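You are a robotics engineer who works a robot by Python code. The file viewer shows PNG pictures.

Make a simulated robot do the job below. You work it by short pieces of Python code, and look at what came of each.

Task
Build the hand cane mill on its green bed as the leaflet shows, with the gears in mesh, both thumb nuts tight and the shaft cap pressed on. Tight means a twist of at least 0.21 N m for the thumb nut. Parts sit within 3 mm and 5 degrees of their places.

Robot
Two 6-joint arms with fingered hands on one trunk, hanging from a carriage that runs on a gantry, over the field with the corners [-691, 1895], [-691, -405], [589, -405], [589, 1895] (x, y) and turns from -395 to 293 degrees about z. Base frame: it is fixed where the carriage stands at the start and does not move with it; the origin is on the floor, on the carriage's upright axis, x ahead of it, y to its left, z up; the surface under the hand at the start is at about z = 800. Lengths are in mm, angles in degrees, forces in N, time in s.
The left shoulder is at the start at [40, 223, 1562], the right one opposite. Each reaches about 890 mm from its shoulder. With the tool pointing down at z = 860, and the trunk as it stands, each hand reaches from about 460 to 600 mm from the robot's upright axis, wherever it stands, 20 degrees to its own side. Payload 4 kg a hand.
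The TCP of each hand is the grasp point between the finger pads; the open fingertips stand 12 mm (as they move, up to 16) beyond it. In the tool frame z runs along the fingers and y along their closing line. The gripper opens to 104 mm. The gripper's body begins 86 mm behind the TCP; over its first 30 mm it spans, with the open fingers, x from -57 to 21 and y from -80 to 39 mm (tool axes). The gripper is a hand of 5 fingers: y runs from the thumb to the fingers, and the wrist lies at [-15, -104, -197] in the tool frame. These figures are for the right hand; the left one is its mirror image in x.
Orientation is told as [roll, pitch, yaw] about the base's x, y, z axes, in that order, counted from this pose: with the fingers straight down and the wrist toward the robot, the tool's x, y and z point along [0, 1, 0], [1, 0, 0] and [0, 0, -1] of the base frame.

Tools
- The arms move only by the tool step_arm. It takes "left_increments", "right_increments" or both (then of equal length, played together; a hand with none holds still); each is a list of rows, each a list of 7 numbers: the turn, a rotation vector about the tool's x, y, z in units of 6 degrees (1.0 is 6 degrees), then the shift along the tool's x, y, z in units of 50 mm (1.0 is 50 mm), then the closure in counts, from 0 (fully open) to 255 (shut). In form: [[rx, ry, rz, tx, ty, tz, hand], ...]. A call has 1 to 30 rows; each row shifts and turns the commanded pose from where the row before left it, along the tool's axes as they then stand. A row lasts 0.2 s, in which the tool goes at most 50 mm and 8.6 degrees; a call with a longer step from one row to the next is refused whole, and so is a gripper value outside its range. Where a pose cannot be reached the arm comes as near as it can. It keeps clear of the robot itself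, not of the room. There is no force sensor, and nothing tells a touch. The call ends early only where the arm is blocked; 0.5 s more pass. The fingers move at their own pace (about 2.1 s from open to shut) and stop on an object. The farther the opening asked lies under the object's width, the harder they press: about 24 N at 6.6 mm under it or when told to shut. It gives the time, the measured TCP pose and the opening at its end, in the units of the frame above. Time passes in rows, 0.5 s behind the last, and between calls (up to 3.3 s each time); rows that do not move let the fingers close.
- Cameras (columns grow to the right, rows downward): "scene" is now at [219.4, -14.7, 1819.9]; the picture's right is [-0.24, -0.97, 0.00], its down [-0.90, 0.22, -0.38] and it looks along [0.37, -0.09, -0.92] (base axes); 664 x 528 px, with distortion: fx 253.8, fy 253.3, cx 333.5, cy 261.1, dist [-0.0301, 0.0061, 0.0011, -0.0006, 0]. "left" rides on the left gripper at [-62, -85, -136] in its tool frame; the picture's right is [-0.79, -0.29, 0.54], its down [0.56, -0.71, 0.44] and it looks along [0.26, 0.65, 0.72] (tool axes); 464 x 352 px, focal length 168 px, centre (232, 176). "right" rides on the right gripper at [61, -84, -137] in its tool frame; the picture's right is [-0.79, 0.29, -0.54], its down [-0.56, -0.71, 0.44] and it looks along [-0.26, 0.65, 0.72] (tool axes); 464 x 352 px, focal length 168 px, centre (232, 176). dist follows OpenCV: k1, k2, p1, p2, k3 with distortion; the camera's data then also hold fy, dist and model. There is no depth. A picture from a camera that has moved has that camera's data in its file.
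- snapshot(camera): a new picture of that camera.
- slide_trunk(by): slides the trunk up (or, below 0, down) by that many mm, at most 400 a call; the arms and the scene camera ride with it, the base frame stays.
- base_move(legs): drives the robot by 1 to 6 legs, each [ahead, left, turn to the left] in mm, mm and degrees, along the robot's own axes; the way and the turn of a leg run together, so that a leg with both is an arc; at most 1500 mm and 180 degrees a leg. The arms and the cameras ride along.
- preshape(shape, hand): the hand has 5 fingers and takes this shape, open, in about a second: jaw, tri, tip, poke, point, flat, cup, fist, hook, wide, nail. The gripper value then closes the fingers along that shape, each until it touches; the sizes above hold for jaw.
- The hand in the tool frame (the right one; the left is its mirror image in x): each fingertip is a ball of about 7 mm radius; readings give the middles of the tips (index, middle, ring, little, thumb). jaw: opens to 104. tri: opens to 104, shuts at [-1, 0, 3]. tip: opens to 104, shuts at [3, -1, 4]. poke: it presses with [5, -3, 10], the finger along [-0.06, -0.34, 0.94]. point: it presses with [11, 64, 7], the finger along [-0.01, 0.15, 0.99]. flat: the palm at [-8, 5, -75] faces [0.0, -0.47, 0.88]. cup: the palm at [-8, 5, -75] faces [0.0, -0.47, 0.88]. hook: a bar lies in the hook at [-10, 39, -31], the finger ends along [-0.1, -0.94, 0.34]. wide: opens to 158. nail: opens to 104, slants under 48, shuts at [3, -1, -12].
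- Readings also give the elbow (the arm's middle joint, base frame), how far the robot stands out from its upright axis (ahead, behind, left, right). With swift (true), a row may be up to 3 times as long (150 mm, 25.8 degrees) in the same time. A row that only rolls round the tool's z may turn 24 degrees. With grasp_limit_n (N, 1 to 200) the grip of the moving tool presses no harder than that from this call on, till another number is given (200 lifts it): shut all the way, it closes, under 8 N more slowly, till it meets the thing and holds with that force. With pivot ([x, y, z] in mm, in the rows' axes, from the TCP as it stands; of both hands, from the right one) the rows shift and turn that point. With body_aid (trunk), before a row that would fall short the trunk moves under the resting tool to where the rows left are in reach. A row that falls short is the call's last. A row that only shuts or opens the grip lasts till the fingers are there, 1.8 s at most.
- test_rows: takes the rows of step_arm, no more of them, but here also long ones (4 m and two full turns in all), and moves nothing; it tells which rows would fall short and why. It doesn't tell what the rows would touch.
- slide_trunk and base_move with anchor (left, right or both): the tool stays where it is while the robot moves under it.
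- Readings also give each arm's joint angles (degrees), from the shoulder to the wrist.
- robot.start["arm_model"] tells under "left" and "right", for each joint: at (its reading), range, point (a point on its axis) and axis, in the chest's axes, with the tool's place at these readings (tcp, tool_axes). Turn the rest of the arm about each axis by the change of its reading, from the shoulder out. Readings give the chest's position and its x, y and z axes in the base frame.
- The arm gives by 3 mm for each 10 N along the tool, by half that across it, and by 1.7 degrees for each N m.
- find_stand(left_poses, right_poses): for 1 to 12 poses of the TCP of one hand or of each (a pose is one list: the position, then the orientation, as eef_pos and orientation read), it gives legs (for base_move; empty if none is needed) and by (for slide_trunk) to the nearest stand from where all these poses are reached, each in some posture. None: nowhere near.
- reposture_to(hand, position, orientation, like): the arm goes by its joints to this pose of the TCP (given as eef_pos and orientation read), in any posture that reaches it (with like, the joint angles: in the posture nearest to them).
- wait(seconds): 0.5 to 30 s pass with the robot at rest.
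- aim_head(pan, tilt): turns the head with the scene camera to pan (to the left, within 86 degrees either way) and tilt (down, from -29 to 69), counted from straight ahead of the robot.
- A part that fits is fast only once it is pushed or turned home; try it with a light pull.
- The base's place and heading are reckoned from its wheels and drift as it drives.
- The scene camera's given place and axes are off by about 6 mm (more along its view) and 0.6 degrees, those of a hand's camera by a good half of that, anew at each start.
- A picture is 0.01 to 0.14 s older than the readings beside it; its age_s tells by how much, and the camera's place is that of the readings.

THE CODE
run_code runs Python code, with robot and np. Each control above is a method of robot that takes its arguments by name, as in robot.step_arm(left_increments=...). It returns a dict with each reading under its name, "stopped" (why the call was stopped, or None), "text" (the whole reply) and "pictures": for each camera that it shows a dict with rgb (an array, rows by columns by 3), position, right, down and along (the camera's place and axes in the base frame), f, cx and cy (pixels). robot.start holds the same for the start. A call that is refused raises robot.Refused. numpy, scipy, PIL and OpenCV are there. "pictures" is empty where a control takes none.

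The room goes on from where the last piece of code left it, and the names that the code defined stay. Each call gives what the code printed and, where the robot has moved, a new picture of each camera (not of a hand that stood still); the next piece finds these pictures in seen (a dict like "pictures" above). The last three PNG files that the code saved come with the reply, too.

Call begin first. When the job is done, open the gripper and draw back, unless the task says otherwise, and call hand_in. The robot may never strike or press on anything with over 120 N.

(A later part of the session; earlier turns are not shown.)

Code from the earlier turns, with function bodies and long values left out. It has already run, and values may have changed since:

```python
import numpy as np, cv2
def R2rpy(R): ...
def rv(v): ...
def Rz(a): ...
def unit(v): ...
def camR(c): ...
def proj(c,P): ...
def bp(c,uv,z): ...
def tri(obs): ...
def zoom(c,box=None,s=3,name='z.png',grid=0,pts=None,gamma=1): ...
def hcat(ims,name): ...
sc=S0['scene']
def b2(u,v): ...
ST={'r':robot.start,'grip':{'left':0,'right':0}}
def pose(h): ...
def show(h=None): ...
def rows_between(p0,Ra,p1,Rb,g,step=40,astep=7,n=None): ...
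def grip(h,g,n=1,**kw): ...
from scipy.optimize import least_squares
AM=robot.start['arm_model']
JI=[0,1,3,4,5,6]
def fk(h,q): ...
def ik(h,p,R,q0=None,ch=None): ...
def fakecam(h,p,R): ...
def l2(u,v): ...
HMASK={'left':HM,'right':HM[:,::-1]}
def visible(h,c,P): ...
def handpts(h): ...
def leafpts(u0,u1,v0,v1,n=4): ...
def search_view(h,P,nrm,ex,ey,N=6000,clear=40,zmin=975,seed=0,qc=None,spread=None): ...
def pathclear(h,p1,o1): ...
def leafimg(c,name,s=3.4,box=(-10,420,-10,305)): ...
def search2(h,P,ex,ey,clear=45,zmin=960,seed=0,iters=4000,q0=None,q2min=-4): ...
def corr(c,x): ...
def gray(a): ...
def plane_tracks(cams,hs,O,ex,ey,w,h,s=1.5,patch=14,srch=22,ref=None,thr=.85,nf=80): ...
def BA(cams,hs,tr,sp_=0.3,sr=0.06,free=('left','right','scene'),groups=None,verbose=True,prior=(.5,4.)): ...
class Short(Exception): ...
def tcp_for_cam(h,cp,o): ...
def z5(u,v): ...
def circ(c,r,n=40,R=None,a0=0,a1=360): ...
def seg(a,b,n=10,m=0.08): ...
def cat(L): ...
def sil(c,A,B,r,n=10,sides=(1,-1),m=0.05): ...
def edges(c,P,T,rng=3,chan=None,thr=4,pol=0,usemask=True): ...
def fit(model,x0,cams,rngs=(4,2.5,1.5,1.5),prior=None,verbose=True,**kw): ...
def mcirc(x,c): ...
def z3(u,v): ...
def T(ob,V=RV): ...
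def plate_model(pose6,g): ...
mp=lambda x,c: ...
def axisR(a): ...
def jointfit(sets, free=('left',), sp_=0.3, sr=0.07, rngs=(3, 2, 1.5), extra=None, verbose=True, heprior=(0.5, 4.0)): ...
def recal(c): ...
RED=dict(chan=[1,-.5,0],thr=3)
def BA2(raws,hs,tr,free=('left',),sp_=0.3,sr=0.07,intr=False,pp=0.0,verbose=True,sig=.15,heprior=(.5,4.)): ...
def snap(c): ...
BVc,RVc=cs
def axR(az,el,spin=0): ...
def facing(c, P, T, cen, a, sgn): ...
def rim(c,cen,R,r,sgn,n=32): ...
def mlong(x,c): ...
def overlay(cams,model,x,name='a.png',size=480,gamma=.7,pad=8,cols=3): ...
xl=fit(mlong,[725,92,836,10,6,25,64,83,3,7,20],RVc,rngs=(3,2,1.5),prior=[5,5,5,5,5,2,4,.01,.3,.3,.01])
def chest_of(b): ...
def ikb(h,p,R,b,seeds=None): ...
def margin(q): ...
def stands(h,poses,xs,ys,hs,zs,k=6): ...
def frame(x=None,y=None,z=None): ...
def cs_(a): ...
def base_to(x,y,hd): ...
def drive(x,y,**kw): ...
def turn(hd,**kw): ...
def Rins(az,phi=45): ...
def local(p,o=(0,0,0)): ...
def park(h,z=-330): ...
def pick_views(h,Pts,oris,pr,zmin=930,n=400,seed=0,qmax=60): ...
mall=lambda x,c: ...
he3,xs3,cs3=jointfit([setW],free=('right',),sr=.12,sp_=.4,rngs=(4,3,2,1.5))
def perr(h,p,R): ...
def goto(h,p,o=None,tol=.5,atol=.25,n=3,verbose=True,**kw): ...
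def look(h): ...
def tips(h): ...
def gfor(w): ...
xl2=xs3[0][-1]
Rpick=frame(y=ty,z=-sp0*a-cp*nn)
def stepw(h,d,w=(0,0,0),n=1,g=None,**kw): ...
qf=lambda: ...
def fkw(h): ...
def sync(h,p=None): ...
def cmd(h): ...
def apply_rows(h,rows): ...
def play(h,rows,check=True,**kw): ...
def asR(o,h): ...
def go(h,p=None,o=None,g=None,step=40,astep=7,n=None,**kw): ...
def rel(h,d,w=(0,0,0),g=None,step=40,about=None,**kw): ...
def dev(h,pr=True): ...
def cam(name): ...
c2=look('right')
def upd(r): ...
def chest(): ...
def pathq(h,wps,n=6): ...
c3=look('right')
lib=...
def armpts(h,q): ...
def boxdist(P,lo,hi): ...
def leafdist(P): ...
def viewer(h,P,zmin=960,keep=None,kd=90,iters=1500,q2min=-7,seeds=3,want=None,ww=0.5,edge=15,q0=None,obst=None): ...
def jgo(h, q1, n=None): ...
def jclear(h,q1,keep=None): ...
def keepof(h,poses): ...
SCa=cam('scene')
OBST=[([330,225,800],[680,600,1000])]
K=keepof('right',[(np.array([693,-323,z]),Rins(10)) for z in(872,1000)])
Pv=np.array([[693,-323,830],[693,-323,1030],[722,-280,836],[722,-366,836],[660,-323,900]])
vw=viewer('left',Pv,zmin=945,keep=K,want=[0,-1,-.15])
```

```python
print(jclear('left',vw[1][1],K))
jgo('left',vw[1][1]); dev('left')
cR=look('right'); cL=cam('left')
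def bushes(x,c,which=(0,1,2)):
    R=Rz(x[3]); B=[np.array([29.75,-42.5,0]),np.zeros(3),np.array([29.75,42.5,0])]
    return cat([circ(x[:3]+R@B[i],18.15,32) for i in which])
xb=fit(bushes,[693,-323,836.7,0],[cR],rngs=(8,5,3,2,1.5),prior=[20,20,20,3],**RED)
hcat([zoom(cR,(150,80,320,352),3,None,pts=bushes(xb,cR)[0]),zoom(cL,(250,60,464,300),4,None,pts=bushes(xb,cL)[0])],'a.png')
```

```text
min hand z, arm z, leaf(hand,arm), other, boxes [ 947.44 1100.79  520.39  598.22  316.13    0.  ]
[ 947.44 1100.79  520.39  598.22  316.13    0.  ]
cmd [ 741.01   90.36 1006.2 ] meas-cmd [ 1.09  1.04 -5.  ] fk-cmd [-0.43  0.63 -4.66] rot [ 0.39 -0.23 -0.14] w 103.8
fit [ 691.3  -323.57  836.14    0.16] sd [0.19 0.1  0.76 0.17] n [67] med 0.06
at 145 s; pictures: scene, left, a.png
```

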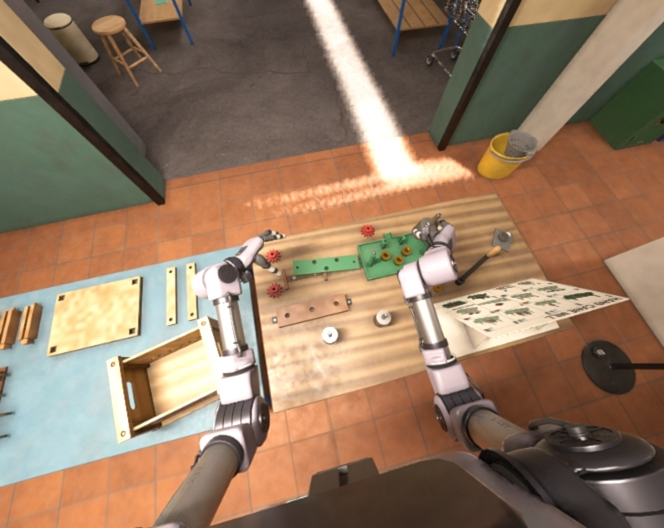

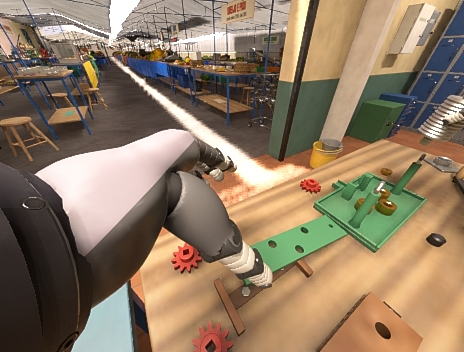

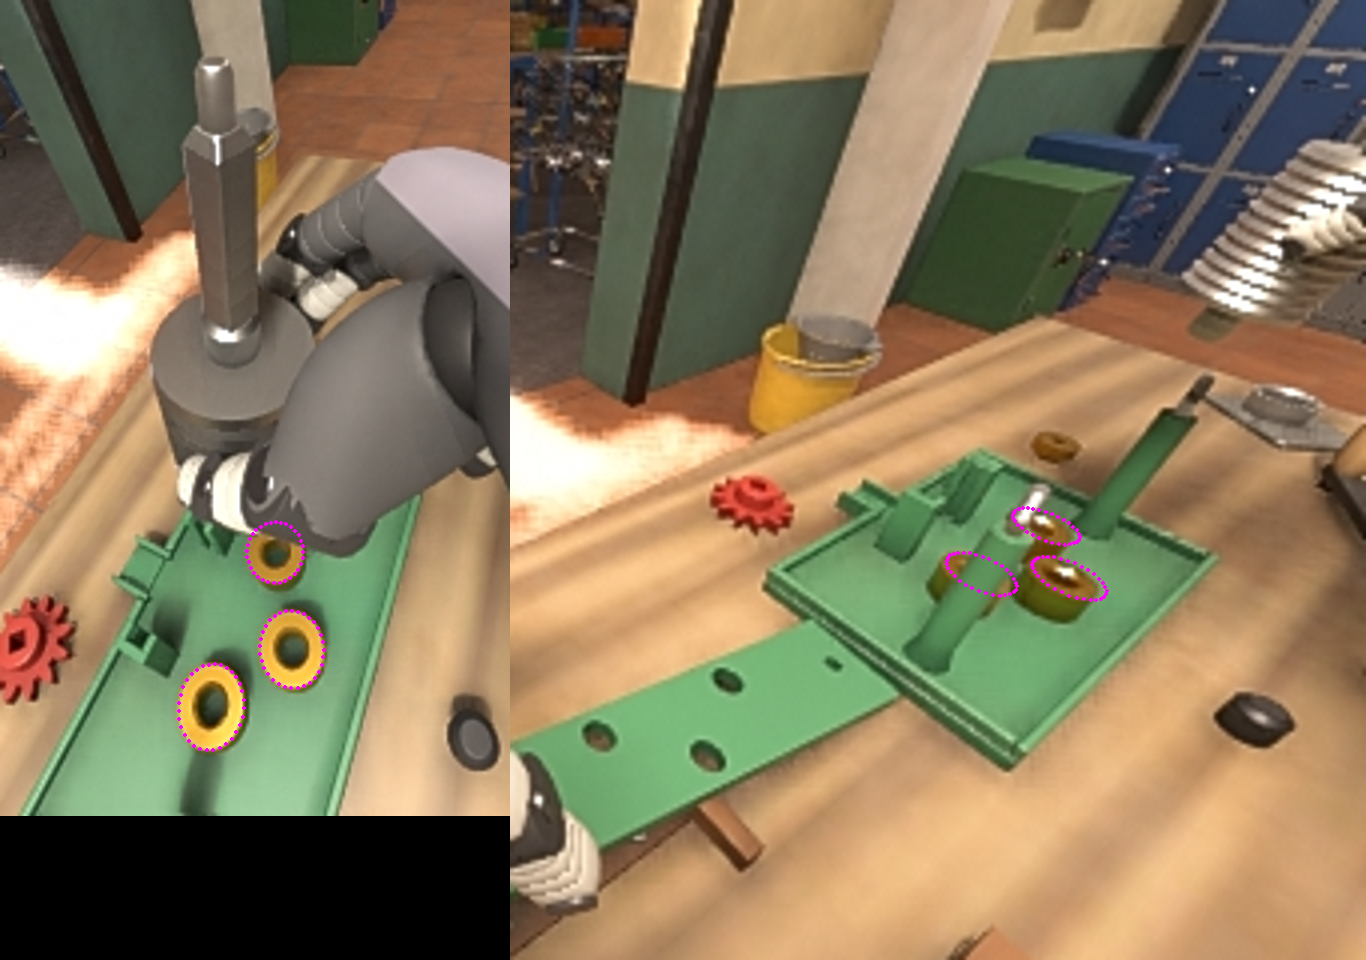

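```python
s2=cam('scene')
hcat([zoom(SCa,(90,290,260,450),4,None),zoom(s2,(90,290,260,450),4,None)],'b.png')
lib=r'''
def resync(h=None):
    for k in ([h] if h else ['left','right']):
        sync(k,(pose(k)[0]+fkw(k)[0])/2)
def R_tilt(rx,ry,spin=0): return rv([rx,ry,0])@Rz(spin)
def poly_sil(c,p,R,w,z0,z1,n=8):
    # visible long edges of a square bar (half width w)
    K=np.array([[w,w],[-w,w],[-w,-w],[w,-w]]); v=R.T@(c['position']-p); N=np.array([[0,1],[-1,0],[0,-1],[1,0]]); vis=(N@v[:2])>w
    return [seg(p+R@np.r_[K[i],z0],p+R@np.r_[K[i],z1],n) if (vis[i] or vis[i-1]) else (np.tile(c['position']-c['along']*100+1e-3,(n,1)),np.tile([0,0,1.],(n,1))) for i in range(4)]
def mroll(x,c,long=True):
    # x: drum top centre, tilt rx, ry, spin, r, L, half square
    p=np.array(x[:3]); R=R_tilt(*x[3:6]); a=R[:,2]; r,L,w=x[6:9]
    M=[sil(c,p-a*L,p,r,12),rim(c,p,R,r,1,48),rim(c,p-a*L,R,r,-1)]
    if long: M+=poly_sil(c,p,R,w,17,64,10)+[sil(c,p+a*73,p+a*81,x[9],4)]
    else: M+=poly_sil(c,p,R,w,16,32,6)
    return cat(M)
def setmask(c,poly):
    m=np.zeros(c['rgb'].shape[:2],np.uint8)
    for q in poly: cv2.fillPoly(m,[np.array(q,np.int32)],1)
    c['mask']=m; return c
'''
open('lib13.py','w').write(lib); exec(lib); resync('left'); dev('right')
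tp,tR=cR['tcp']
MR=[[(464,160),(330,130),(280,125),(236,160),(240,175),(262,182),(243,205),(238,226),(207,228),(207,256),(270,270),(330,238),(400,352),(464,352)]]
setmask(cR,MR)
x0=np.r_[tp+[0,0,30],0,0,30,24.8,67,5,3]
zoom(cR,(180,85,280,265),6,'a.png',pts=mroll(x0,cR)[0],grid=10)
```

```text
cmd [ 701.72 -356.76 1044.16] meas-cmd [ 0.08 -1.44 -2.96] fk-cmd [ 0.59 -1.67 -3.26] rot [0.25 0.34 0.18] w 36.3
at 145 s; pictures: b.png, a.png
```

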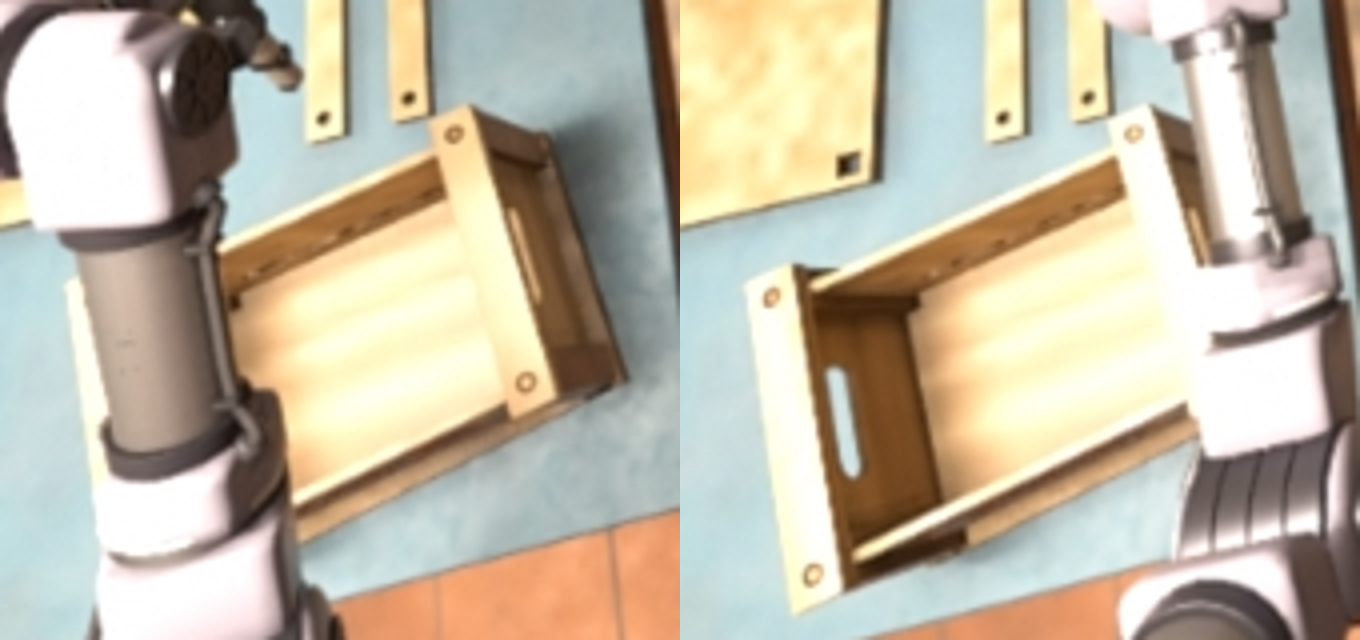

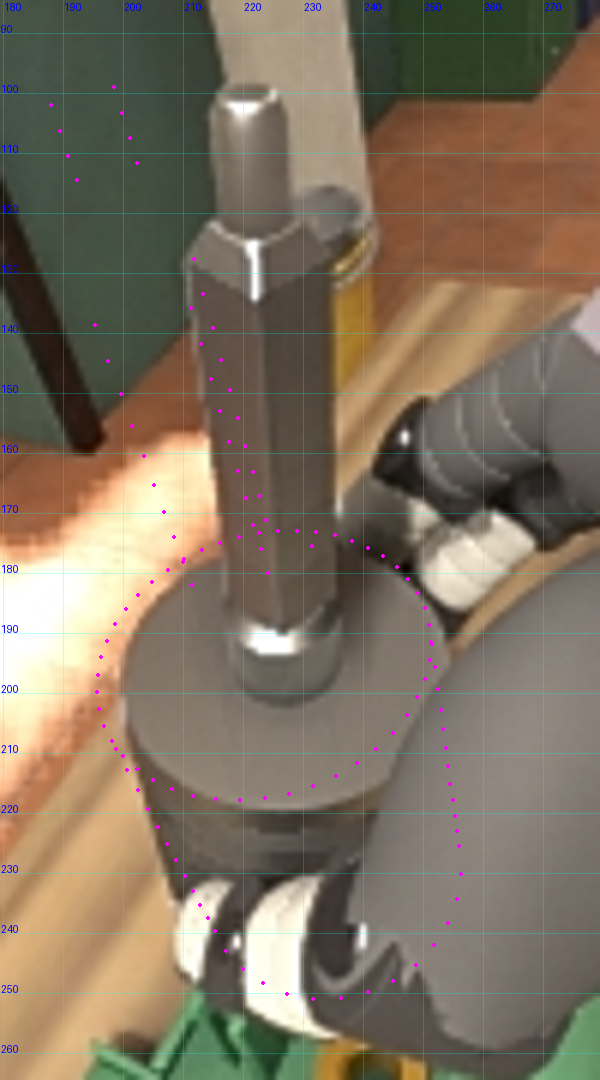

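```python
resync('right')
def init_roll(c,uv_top,uv_tip,x0,Lt=83):
    tp,tR=c['tcp']
    def f(y):
        a=R_tilt(y[3],y[4])[:,2]
        return np.r_[proj(c,y[:3])-uv_top,proj(c,y[:3]+a*Lt)-uv_tip,(tR.T@(y[:3]-a*30-tp))[1]*2,(y-x0[:5])*.02]
    return np.r_[least_squares(f,x0[:5]).x,x0[5:]]
x1=init_roll(cR,(226,196.5),(220,100),x0); print(x1)
best=None
for spin in (10,25,40,55,70,85):
    x1[5]=spin; x=fit(mroll,x1,[cR],rngs=(3,2,1.5),prior=[3,3,3,5,5,20,.01,.01,.3,.3])
x1[5]=45; x=fit(mroll,x1,[cR],rngs=(3,2,1.5),prior=[3,3,3,5,5,20,.01,.01,.3,.3])
hcat([zoom(cR,(180,85,280,265),5,None,pts=mroll(x,cR)[0]),zoom(cL,(400,70,464,170),9,None,pts=mroll(x,cL)[0])],'a.png')
```

```text
[ 701.69 -360.5  1064.71    5.92   -6.25   30.     24.8    67.      5.      3.  ]
fit [ 699.03 -359.08 1068.31    3.98   -7.    -16.55   24.8    67.      5.25    3.53] sd [0.35 0.29 0.55 0.39 0.32 0.63 0.01 0.01 0.04 0.09] n [72] med 0.19
fit [ 697.52 -357.89 1070.72    4.12   -6.55  -10.96   24.8    67.      5.18    3.53] sd [0.34 0.29 0.53 0.43 0.33 1.72 0.01 0.01 0.05 0.08] n [59] med 0.19
fit [ 699.   -358.93 1068.21    3.65   -7.2    73.19   24.8    67.      5.23    3.52] sd [0.31 0.26 0.45 0.42 0.32 0.86 0.01 0.01 0.04 0.07] n [68] med 0.16
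fit [ 699.55 -359.51 1067.35    3.85   -7.25   73.22   24.8    67.      5.27    3.4 ] sd [0.31 0.27 0.47 0.38 0.31 0.63 0.01 0.01 0.04 0.11] n [79] med 0.17
fit [ 699.58 -359.5  1067.36    3.71   -7.23   73.89   24.8    67.      5.3     3.57] sd [0.3  0.26 0.46 0.37 0.28 0.62 0.01 0.01 0.05 0.07] n [81] med 0.2
fit [ 699.35 -359.36 1067.65    3.93   -7.06   73.53   24.8    67.      5.27    3.55] sd [0.32 0.27 0.49 0.39 0.3  0.63 0.01 0.01 0.04 0.08] n [78] med 0.18
fit [ 698.75 -358.46 1069.      2.35   -8.02   50.74   24.8    67.      5.63    3.46] sd [0.36 0.36 0.6  0.45 0.29 1.69 0.01 0.01 0.06 0.07] n [69] med 0.09
at 145 s; pictures: a.png
```

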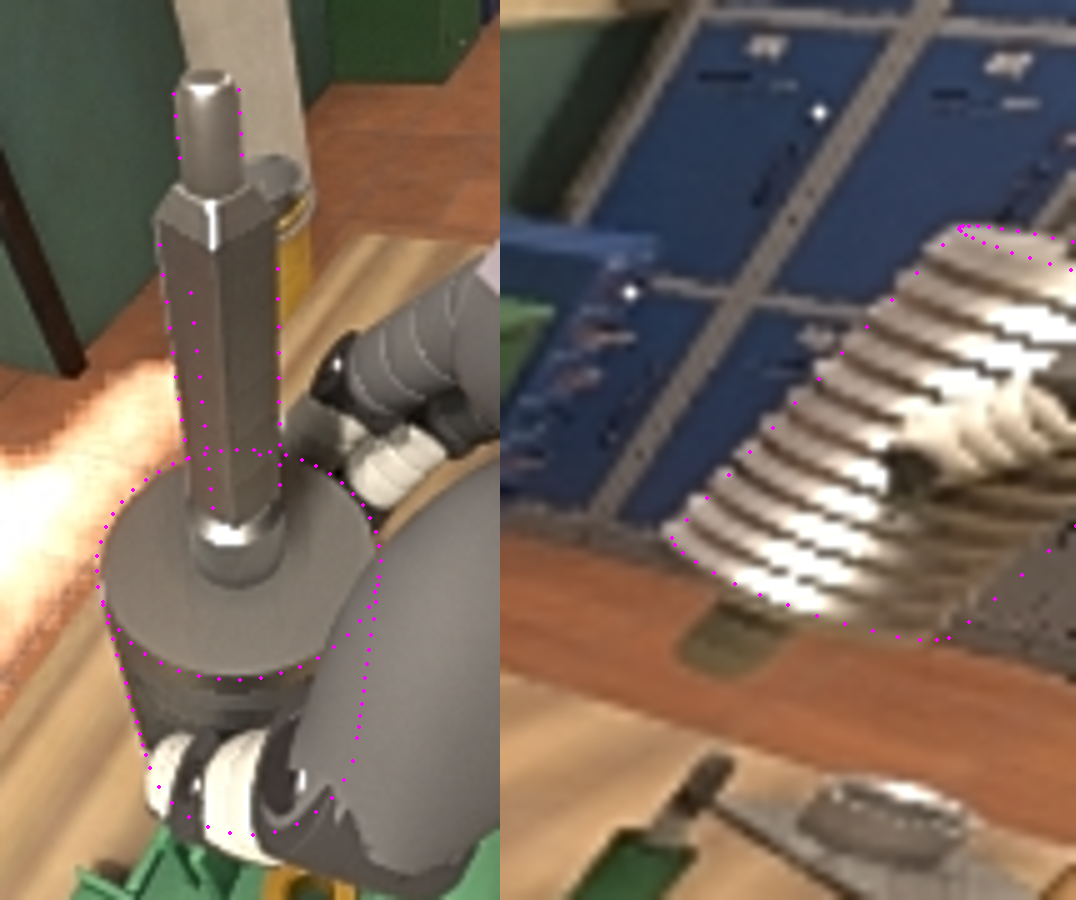

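```python
xr=np.array([699.4,-359.4,1067.6,3.8,-7.2,73.5,24.8,67,5.27,3.5])
def inhand(c,p,R):
    tp,tR=c['tcp']; return tR.T@(np.array(p)-tp),tR.T@R
def tcp_for(g,p,R):
    Rt=R@g[1].T; return np.array(p)-Rt@g[0],Rt
def xof(p,R):
    a=R[:,2]; ax=np.cross([0,0,1],a); w=unit(ax)*np.degrees(np.arccos(np.clip(a[2],-1,1))) if np.linalg.norm(ax)>1e-9 else np.zeros(3)
    S=rv(w).T@R; return np.r_[p,w[:2],np.degrees(np.arctan2(S[1,0],S[0,0]))]
def predict(c,g):
    tp,tR=c['tcp']; return xof(tp+tR@g[0],tR@g[1])
G=inhand(cR,xr[:3],R_tilt(*xr[3:6])); print(G[0],G[1][:,2])
tgt=np.array([xb[0],xb[1],836.5+67+20+30])
p,R=tcp_for(G,tgt,Rz(80)); print(p,R2rpy(R)); pathq('right',[(p+[0,0,70],R),(p,R)],3)
go('right',p+[0,0,70],R,step=20,astep=4); go('right',p,R,step=20); dev('right')
cR=setmask(look('right'),MR); cL=cam('left'); cL['mask']=None
x=np.r_[predict(cR,G),xr[6:]]; print(x)
x=fit(mroll,x,[cR],rngs=(3,2,1.5),prior=[3,3,3,3,3,5,.01,.01,.01,.01])
hcat([zoom(cR,(160,85,300,300),4,None,pts=np.r_[mroll(x,cR)[0],bushes(xb,cR)[0]]),zoom(cL,(350,120,464,230),8,None,pts=np.r_[mroll(x,cL)[0],bushes(xb,cL)[0]])],'a.png')
```

```text
[ 16.71   0.61 -21.44] [ 0.6   0.04 -0.8 ]
[ 690.98 -324.11  926.32] [ 36.95  -2.19 -73.37]
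[ -3   4 103 -32 -58 101] 0.0 | [ -4   2 102 -33 -57  98] 0.0 | [ -4   0 101 -34 -56  94] 0.0 | 
[ -4   1  96 -35 -52  98] 0.0 | [ -4   1  92 -38 -48 101] 0.0 | [ -4   1  87 -40 -44 106] 0.0 | 
cmd [ 691.01 -324.12  926.34] meas-cmd [ 2.19 -2.18  0.66] fk-cmd [ 1.67 -0.61  0.82] rot [ 0.07  0.07 -0.23] w 36.3
[ 693.1  -325.66  954.12    0.17    0.1    79.77   24.8    67.      5.27    3.5 ]
fit [ 693.97 -326.51  952.65   -1.09   -0.09   79.73   24.8    67.      5.27    3.5 ] sd [0.25 0.25 0.45 0.35 0.3  0.58 0.01 0.01 0.01 0.01] n [76] med 0.1
at 147 s; pictures: scene, right, a.png
```

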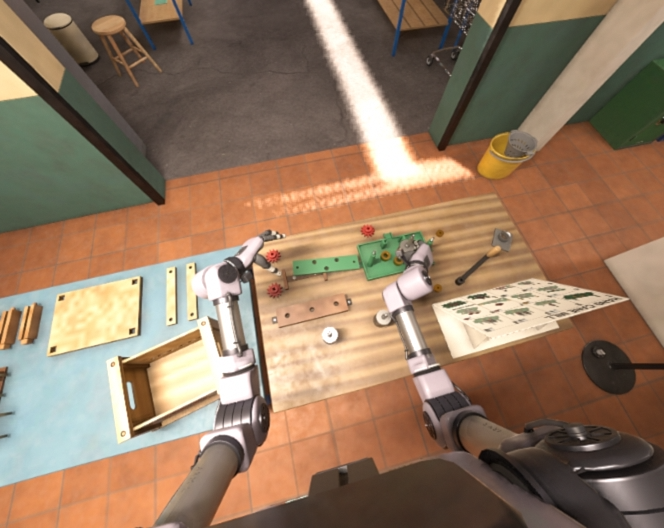

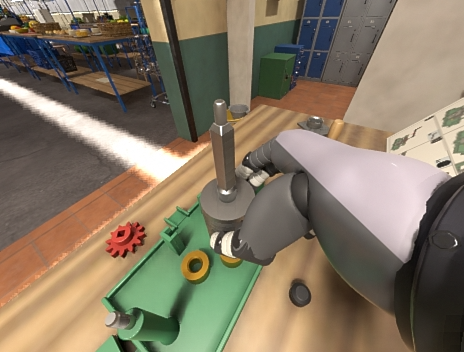

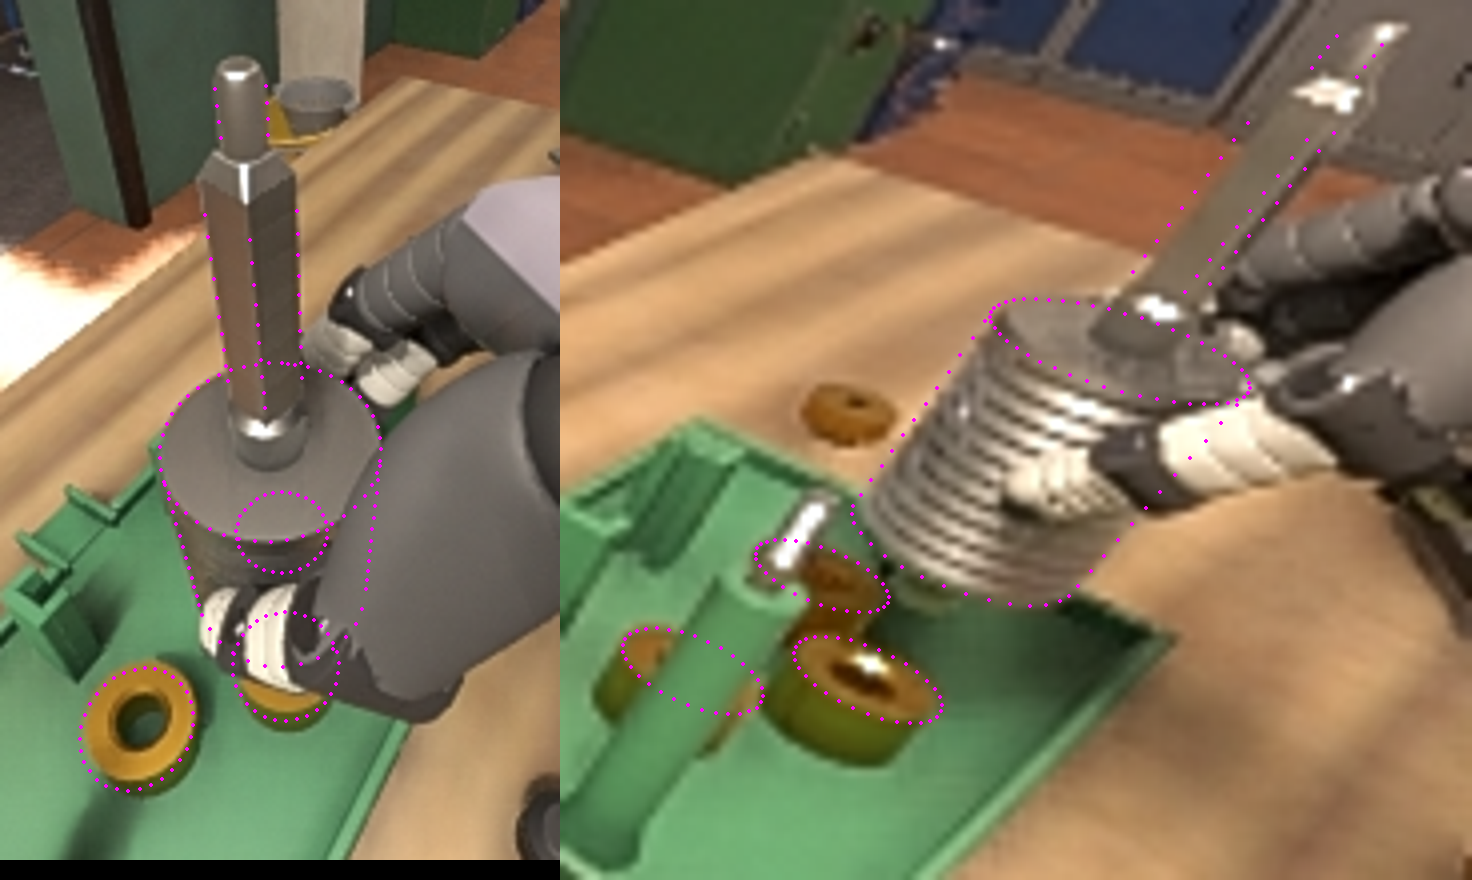

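```python
lib=r'''
def mbed(x,c,parts='bprs'):
    # x[:4]: middle bushing top centre, yaw ; rest: geometry
    p=np.array(x[:3]); R=Rz(x[3]); g=x[4:] if len(x)>4 else BG
    bx,by,rb,px,py,rp,zs,rs,x0,x1,yl,zr=g; W=lambda v:p+R@np.array(v,float); M=[]
    if 'b' in parts: M+=[circ(W(b),rb,28) for b in([bx,-by,0],[0,0,0],[bx,by,0])]
    for s in(1,-1):
        if 'p' in parts: M+=[sil(c,W([px,s*py,-15]),W([px,s*py,zs-2]),rp,10)]
        if 't' in parts or 'p' in parts: M+=[circ(W([px,s*py,zs]),rp,14)]
        if 's' in parts: M+=[sil(c,W([px,s*py,zs+10]),W([px,s*py,zs+20]),rs,3)]
    if 'r' in parts:
        M+=[seg(W([x0,-yl,zr]),W([x0,yl,zr]),24,.02),seg(W([x0,yl,zr]),W([x1,yl,zr]),12),seg(W([x0,-yl,zr]),W([x1,-yl,zr]),12),seg(W([x1,-yl,zr]),W([x1,-18,zr]),10),seg(W([x1,yl,zr]),W([x1,18,zr]),10)]
    return cat(M)
'''
open('lib14.py','w').write(lib); exec(lib)
BG=np.array([29.75,42.5,18.15,15,108,9,79,3.5,-40,102,127,-14])
print(tri([(BVc[0],z3(445,246)),(BVc[1],z3(1336,360)),(BVc[2],z3(194,287))]),tri([(BVc[0],z3(240,366)),(BVc[1],z3(1072,492))]),tri([(BVc[2],z3(740,230)),(BVc[3],z3(1281,311))]))
```

```text
(array([ 650.12, -456.28,  824.89]), [np.float64(0.9), np.float64(0.6), np.float64(0.7)]) (array([ 794.  , -454.58,  829.34]), [np.float64(0.3), np.float64(0.4)]) (array([ 650.92, -190.9 ,  826.33]), [np.float64(0.7), np.float64(0.4)])
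at 147 s; pictures: none, as the robot has not moved
```

```python
BG=np.array([29.75,42.5,18.15,15,108,10,79,3.5,-43,101.5,133,-11])
setB2=dict(cams=BVc,items=[(lambda x,c:mbed(x,c),np.r_[692.86,-323.5,836.7,0,BG],[2,2,2,1,.3,.3,.1,1,1,1,3,.5,3,3,3,3],{})])
_,xs4,cs4=jointfit([setB2],free=(),sr=.06,sp_=.6,rngs=(3,2.5,2,1.5))
print(xs4[0][0]); BG=xs4[0][0][4:]
overlay(cs4[0][:1]+cs4[0][2:],lambda x,c:mbed(x,c),xs4[0][0],size=760,cols=2)
```

```text
med 0.13407236845950707
[[ 0.02 -0.    0.    0.15 -0.1  -0.03]
 [ 0.   -0.01  0.01 -0.44  0.    0.64]
 [-0.02 -0.01  0.05 -0.08  0.46 -0.26]
 [ 0.01  0.04 -0.05  0.58 -0.72 -0.13]
 [ 0.05  0.   -0.05  0.17 -0.36  0.09]]
[ 692.85 -323.7   837.1     0.     29.73   42.42   18.11   14.91  107.53    8.99   75.32    3.99  -47.46   99.57  135.39  -22.9 ]
at 147 s; pictures: a.png
```

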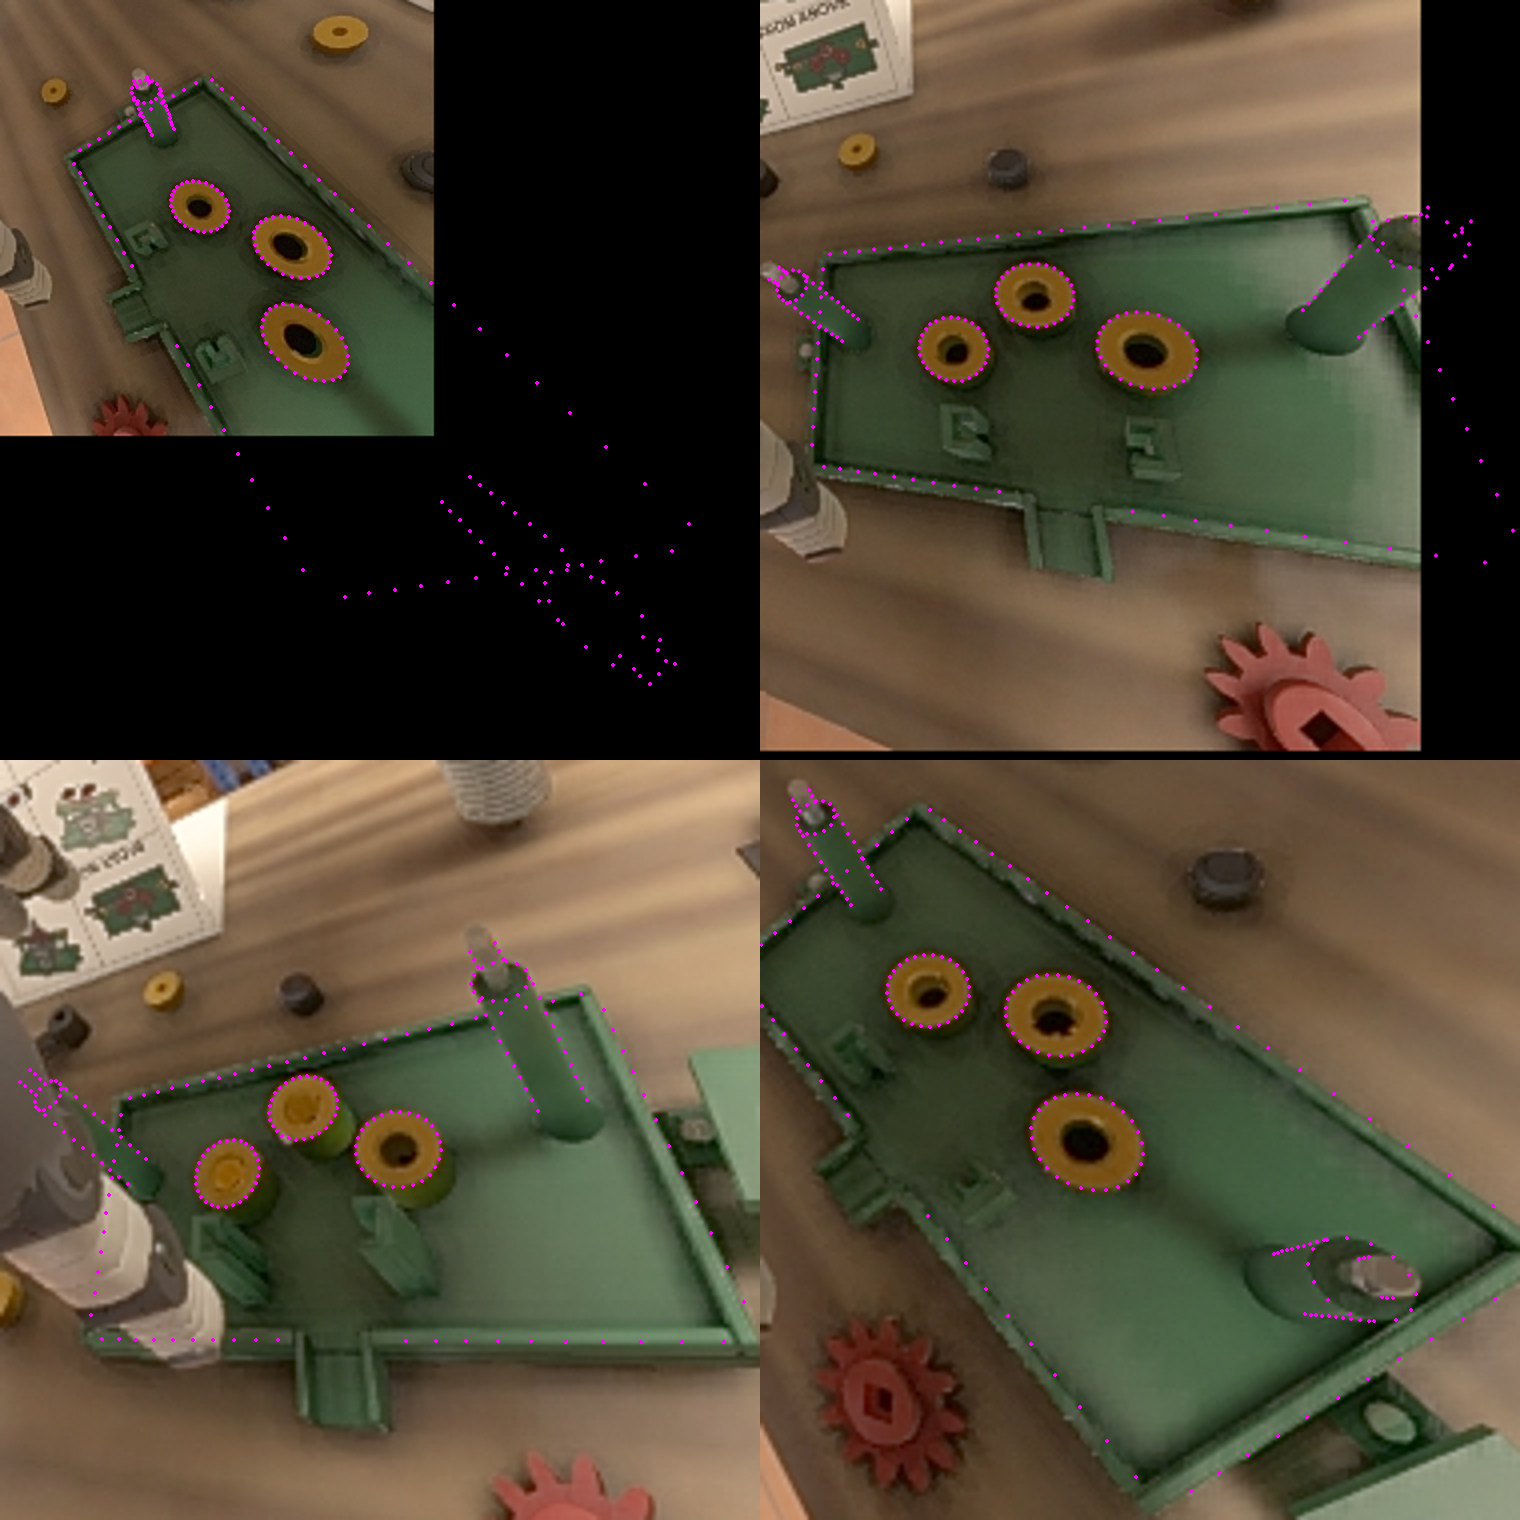

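```python
lib=r'''
def mrim(x,c):
    p=np.array(x[:3]); R=Rz(x[3]); x0,x1,yl,zt,zb=x[4:] if len(x)>4 else RG; W=lambda v:p+R@np.array(v,float); v=R.T@(c['position']-p)
    z=lambda out: zb if out else zt
    a,b,d,e=z(v[0]<x0),z(v[1]>yl),z(v[1]<-yl),z(v[0]>x1)
    return cat([seg(W([x0,-yl,a]),W([x0,yl,a]),24,.03),seg(W([x0,yl,b]),W([5,yl,b]),5,.1),seg(W([50,yl,b]),W([x1,yl,b]),6,.1),seg(W([x0,-yl,d]),W([5,-yl,d]),5,.1),seg(W([50,-yl,d]),W([x1,-yl,d]),6,.1),seg(W([x1,-yl,e]),W([x1,-25,e]),10),seg(W([x1,yl,e]),W([x1,25,e]),10)])
def locate(c,xb,rngs=(4,2.5,1.5,1.5),prior=(.15,2.),parts='bpr',verbose=True):
    # correct the camera pose against the bed at xb
    y=np.zeros(6); pr=np.array([prior[0]]*3+[prior[1]]*3)
    ms=[]
    if 'b' in parts: ms.append((lambda cc:mbed(xb,cc,'b'),RED))
    if 'p' in parts: ms.append((lambda cc:mbed(xb,cc,'p'),{}))
    if 'r' in parts: ms.append((lambda cc:mrim(xb,cc),dict(chan=[-1,1,0],thr=3)))
    for rng in rngs:
        cc=corr(c,y); E=[(m(cc)[0],)+edges(cc,*m(cc),rng,**kw) for m,kw in ms]
        f=lambda y: np.concatenate([((proj(corr(c,y),P)-e)*n).sum(1)[ok] for P,e,n,ok in E])
        def g(y):
            r=f(y)/.3; return np.r_[np.sign(r)*np.sqrt(2*np.log1p(r*r/2)),y/pr]
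        y=least_squares(g,y,method='lm').x
    cc=corr(c,y)
    if verbose: print('locate',c['h'],'rot',y[:3],'shift',cc['position']-c['position'],'n',[int(e[3].sum()) for e in E],'med',np.round(np.median(abs(f(y))),2))
    return cc
def bedpts(xb,c): return np.r_[mbed(xb,c,'bp')[0],mrim(xb,c)[0]]
'''
open('lib15.py','w').write(lib); exec(lib)
xr_=fit(mrim,[692.85,-323.7,837.1,0,-45,103,134,-13,-35],cs4[0],rngs=(3,2,1.5),prior=[.01,.01,.01,.01,3,3,3,4,3],chan=[-1,1,0],thr=3); RG=xr_[4:]
XB=np.array([691.3,-323.6,837.0,0.1])
def blockmask(c,polys,base=True):
    m=(c.get('mask') if c.get('mask') is not None else HMASK[c['h']]).copy() if base else np.zeros((352,464),np.uint8)
    for q in polys: cv2.fillPoly(m,[np.array(q,np.int32)],1)
    return dict(c,mask=m)
cRb=locate(blockmask(cR,[[(197,170),(260,170),(260,250),(205,250)],[(205,90),(240,90),(240,190),(205,190)]]),XB)
cLb=locate(blockmask(cL,[[(384,184),(402,153),(464,120),(464,200),(415,198),(395,198)]]),XB)
cRb['mask']=cR['mask']; cLb['mask']=np.zeros((352,464),np.uint8); cLb=blockmask(cLb,[[(405,178),(435,160),(464,135),(464,190),(408,187)]])
x=fit(mroll,x,[cRb,cLb],rngs=(3.5,3,2,1.5),prior=[3,3,3,3,3,5,.3,1,.1,.1])
hcat([zoom(cRb,(100,85,300,352),3,None,pts=np.r_[mroll(x,cRb)[0],bedpts(XB,cRb)]),zoom(cLb,(310,120,464,255),6,None,pts=np.r_[mroll(x,cLb)[0],bedpts(XB,cLb)])],'a.png')
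```

```text
fit [ 692.85 -323.7   837.1     0.01  -44.29  104.63  134.1   -12.96  -30.1 ] sd [0.01 0.01 0.01 0.01 0.11 0.08 0.09 0.26 0.51] n [39, 29, 51, 50, 64] med 0.16
locate right rot [-0.09 -0.21  0.26] shift [-1.87  1.17  0.59] n [30, 32, 24] med 0.12
locate left rot [-0.   -0.22 -0.04] shift [-2.42 -1.35  1.05] n [55, 28, 60] med 0.14
fit [ 691.33 -323.26  955.97   -1.5    -0.84   79.75   24.23   66.27    5.13    3.51] sd [0.08 0.13 0.18 0.18 0.12 0.53 0.07 0.29 0.03 0.06] n [74, 81] med 0.18
at 147 s; pictures: a.png
```

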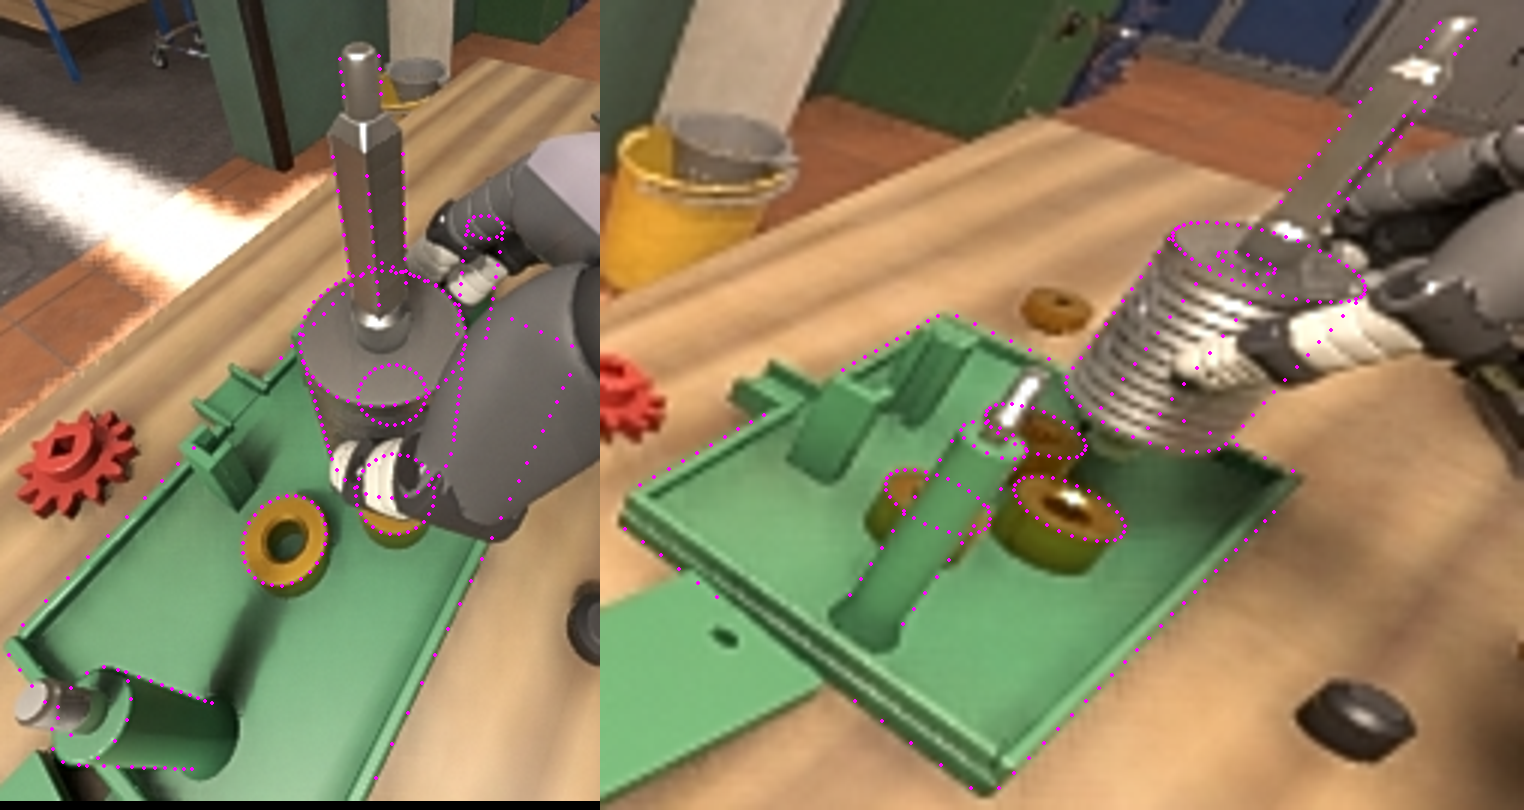

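```python
def correct(h,cur_p,cur_R,des_p,des_R,**kw):
    # move the hand so the held part goes from (cur) to (des)
    p0,Ra=cmd(h); W=des_R@cur_R.T
    return go(h,np.array(des_p)+W@(p0-np.array(cur_p)),W@Ra,**kw)
def hullmask(c,P,grow=2):
    uv=proj(c,P[(P-c['position'])@c['along']>10]); m=np.zeros((352,464),np.uint8)
    cv2.fillConvexPoly(m,cv2.convexHull(np.round(uv).astype(np.int32)),1); return cv2.dilate(m,np.ones((2*grow+1,)*2,np.uint8))
def cylpts(p,a,r,z0,z1):
    R=axisR(a); return np.r_[circ(np.array(p)+a*z0,r,16,R)[0],circ(np.array(p)+a*z1,r,16,R)[0]]
def rollmask(c,x,top=85):
    a=R_tilt(*x[3:5])[:,2]; return hullmask(c,cylpts(x[:3],a,25,-67,0))|hullmask(c,cylpts(x[:3],a,8,-87,top))
def othermask(c,h):
    # rough outline of hand h seen by camera c
    p,R=pose(h); T=np.array(ST['r'][h+'_fingertips']); s=1 if h=='right' else -1; m=np.zeros((352,464),np.uint8)
    ball=lambda q,r: np.array(q)+r*np.array([[1,0,0],[-1,0,0],[0,1,0],[0,-1,0],[0,0,1],[0,0,-1],[.6,.6,.6],[-.6,.6,.6],[.6,-.6,.6],[.6,.6,-.6],[-.6,-.6,.6],[-.6,.6,-.6],[.6,-.6,-.6],[-.6,-.6,-.6]])
    for i,t in enumerate(T):
        b=[t[0],30,-80] if i<4 else [0,-45,-90]
        m|=hullmask(c,np.r_[ball(t,8),ball(b,22)]@R.T+p,1)
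    m|=hullmask(c,np.r_[ball([-15*s,0,-95],48),ball([-15*s,-104,-197],50)]@R.T+p,1)
    return m
def measure_roll(x,MRp=MR,long=True,name='a.png',hR='right',hL='left'):
    cR=setmask(look(hR),MRp); cL=cam(hL); mL=othermask(cL,hR)|HMASK[hL]
    cRb=locate(dict(cR,mask=cR['mask']|rollmask(cR,x)),XB); cLb=locate(dict(cL,mask=mL|rollmask(cL,x)),XB)
    cRb['mask']=cR['mask']; cLb['mask']=mL
    m=lambda x,c:mroll(x,c,long)
    x=fit(m,x,[cRb,cLb],rngs=(4,3,2,1.5),prior=[3,3,3,3,3,5,.01,.01,.01,.01])
    a=R_tilt(*x[3:5])[:,2]; print('stub end',x[:3]-a*86.5)
    overlay([cRb,cLb],lambda x,c:cat([m(x,c),mbed(XB,c,'b')]),x,name,size=700)
    return x,cRb,cLb
des=np.array([XB[0],XB[1],928.])
correct('right',x[:3],R_tilt(*x[3:6]),des,Rz(x[5]),step=8); dev('right')
x,cRb,cLb=measure_roll(np.r_[des,0,0,x[5:]])
```

```text
cmd [ 690.53 -323.7   898.33] meas-cmd [ 1.87 -0.3  -0.93] fk-cmd [ 0.36  0.02 -0.73] rot [ 0.01 -0.02 -0.24] w 34.9
locate right rot [-0.11 -0.13  0.16] shift [-2.12  0.33  1.08] n [28, 36, 26] med 0.13
locate left rot [-0.03 -0.14 -0.1 ] shift [-1.83 -1.36  0.68] n [34, 28, 60] med 0.14
fit [ 691.54 -322.68  927.36    1.96    0.85   79.46   24.24   66.27    5.14    3.51] sd [0.09 0.11 0.2  0.16 0.11 0.58 0.01 0.01 0.01 0.01] n [74, 61] med 0.19
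stub end [ 690.26 -319.72  840.92]
at 149 s; pictures: scene, right, a.png
```

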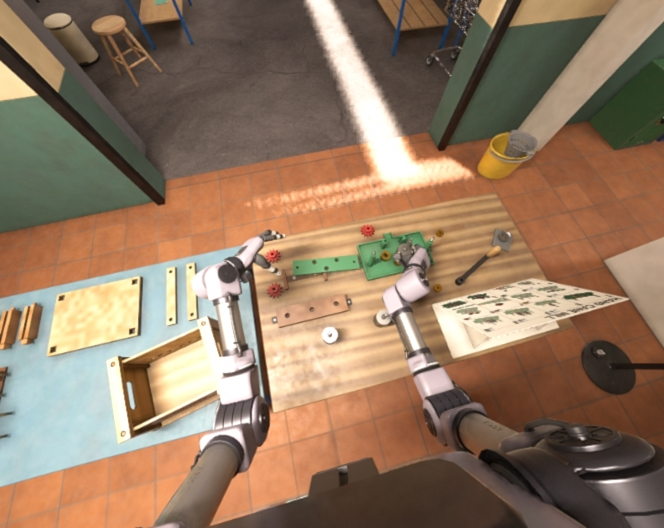

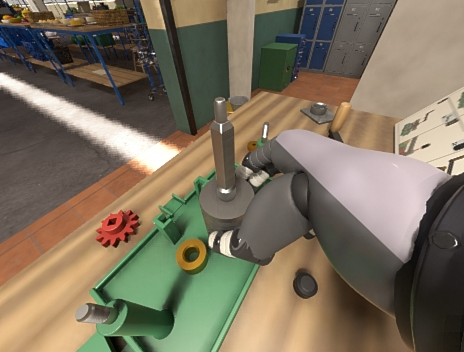

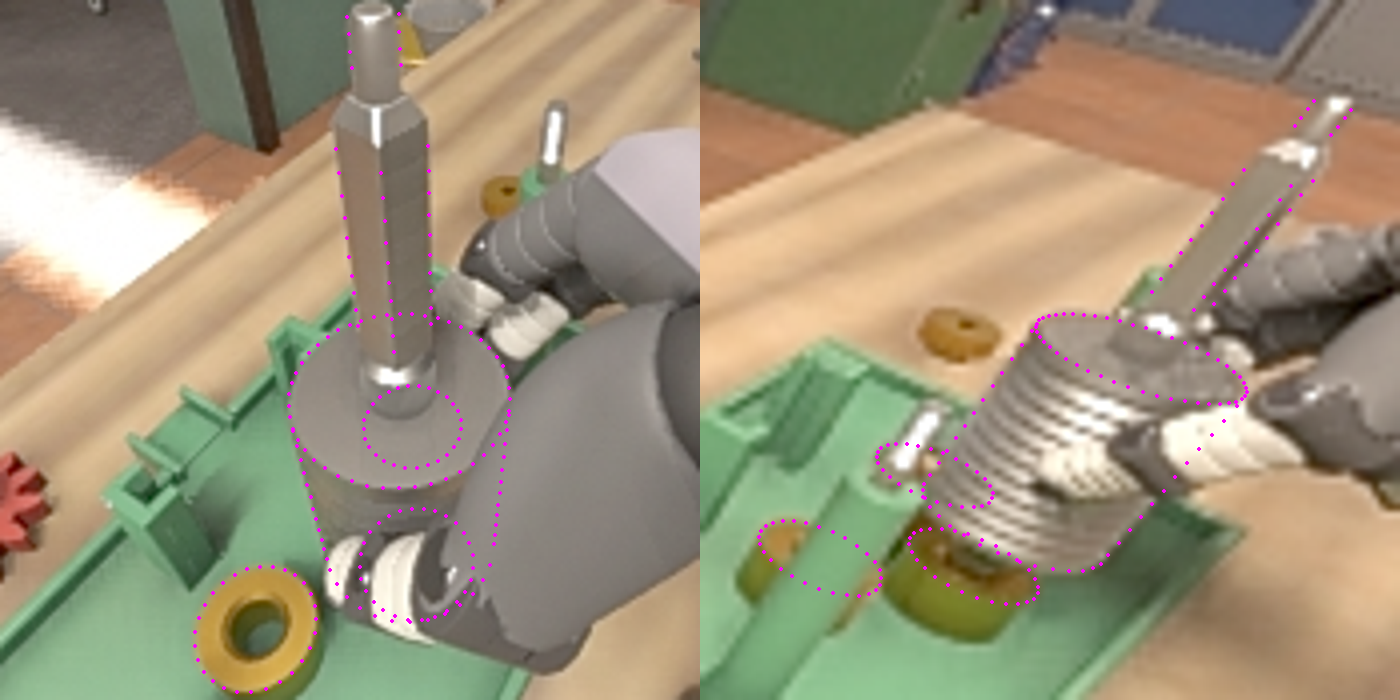

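```python
print(ST['r']['right_fingertips'])
a=R_tilt(*x[3:5])[:,2]
pts=np.concatenate([circ(x[:3]-a*(66.3+L),7,16,axisR(a))[0] for L in(20,26)])
u=proj(cLb,XB[:3]); i1=zoom(cLb,(u[0]-22,u[1]-22,u[0]+22,u[1]+18),16,None,gamma=.6); 
ims=[]
for c in RVc[:2]+cs3[0][:2]:
    xx=xl if c['h']=='left' else xl2; a_=axR(xx[3],xx[4])[:,2]
    pts=np.concatenate([circ(xx[:3]-a_*L,7,16,axisR(a_))[0] for L in(87,93)]); u=proj(c,xx[:3]-a_*85)
    ims.append(zoom(c,(u[0]-22,u[1]-22,u[0]+22,u[1]+18),8,None,pts=pts,gamma=.8))
hcat(ims,'b.png'); i1.save('a.png')
```

```text
[[7.6, 28.1, 4.7], [-9.9, 27.0, 3.2], [-26.4, -4.2, -66.1], [-43.1, -6.8, -69.5], [1.2, -28.4, 3.6]]
at 149 s; pictures: b.png, a.png
```

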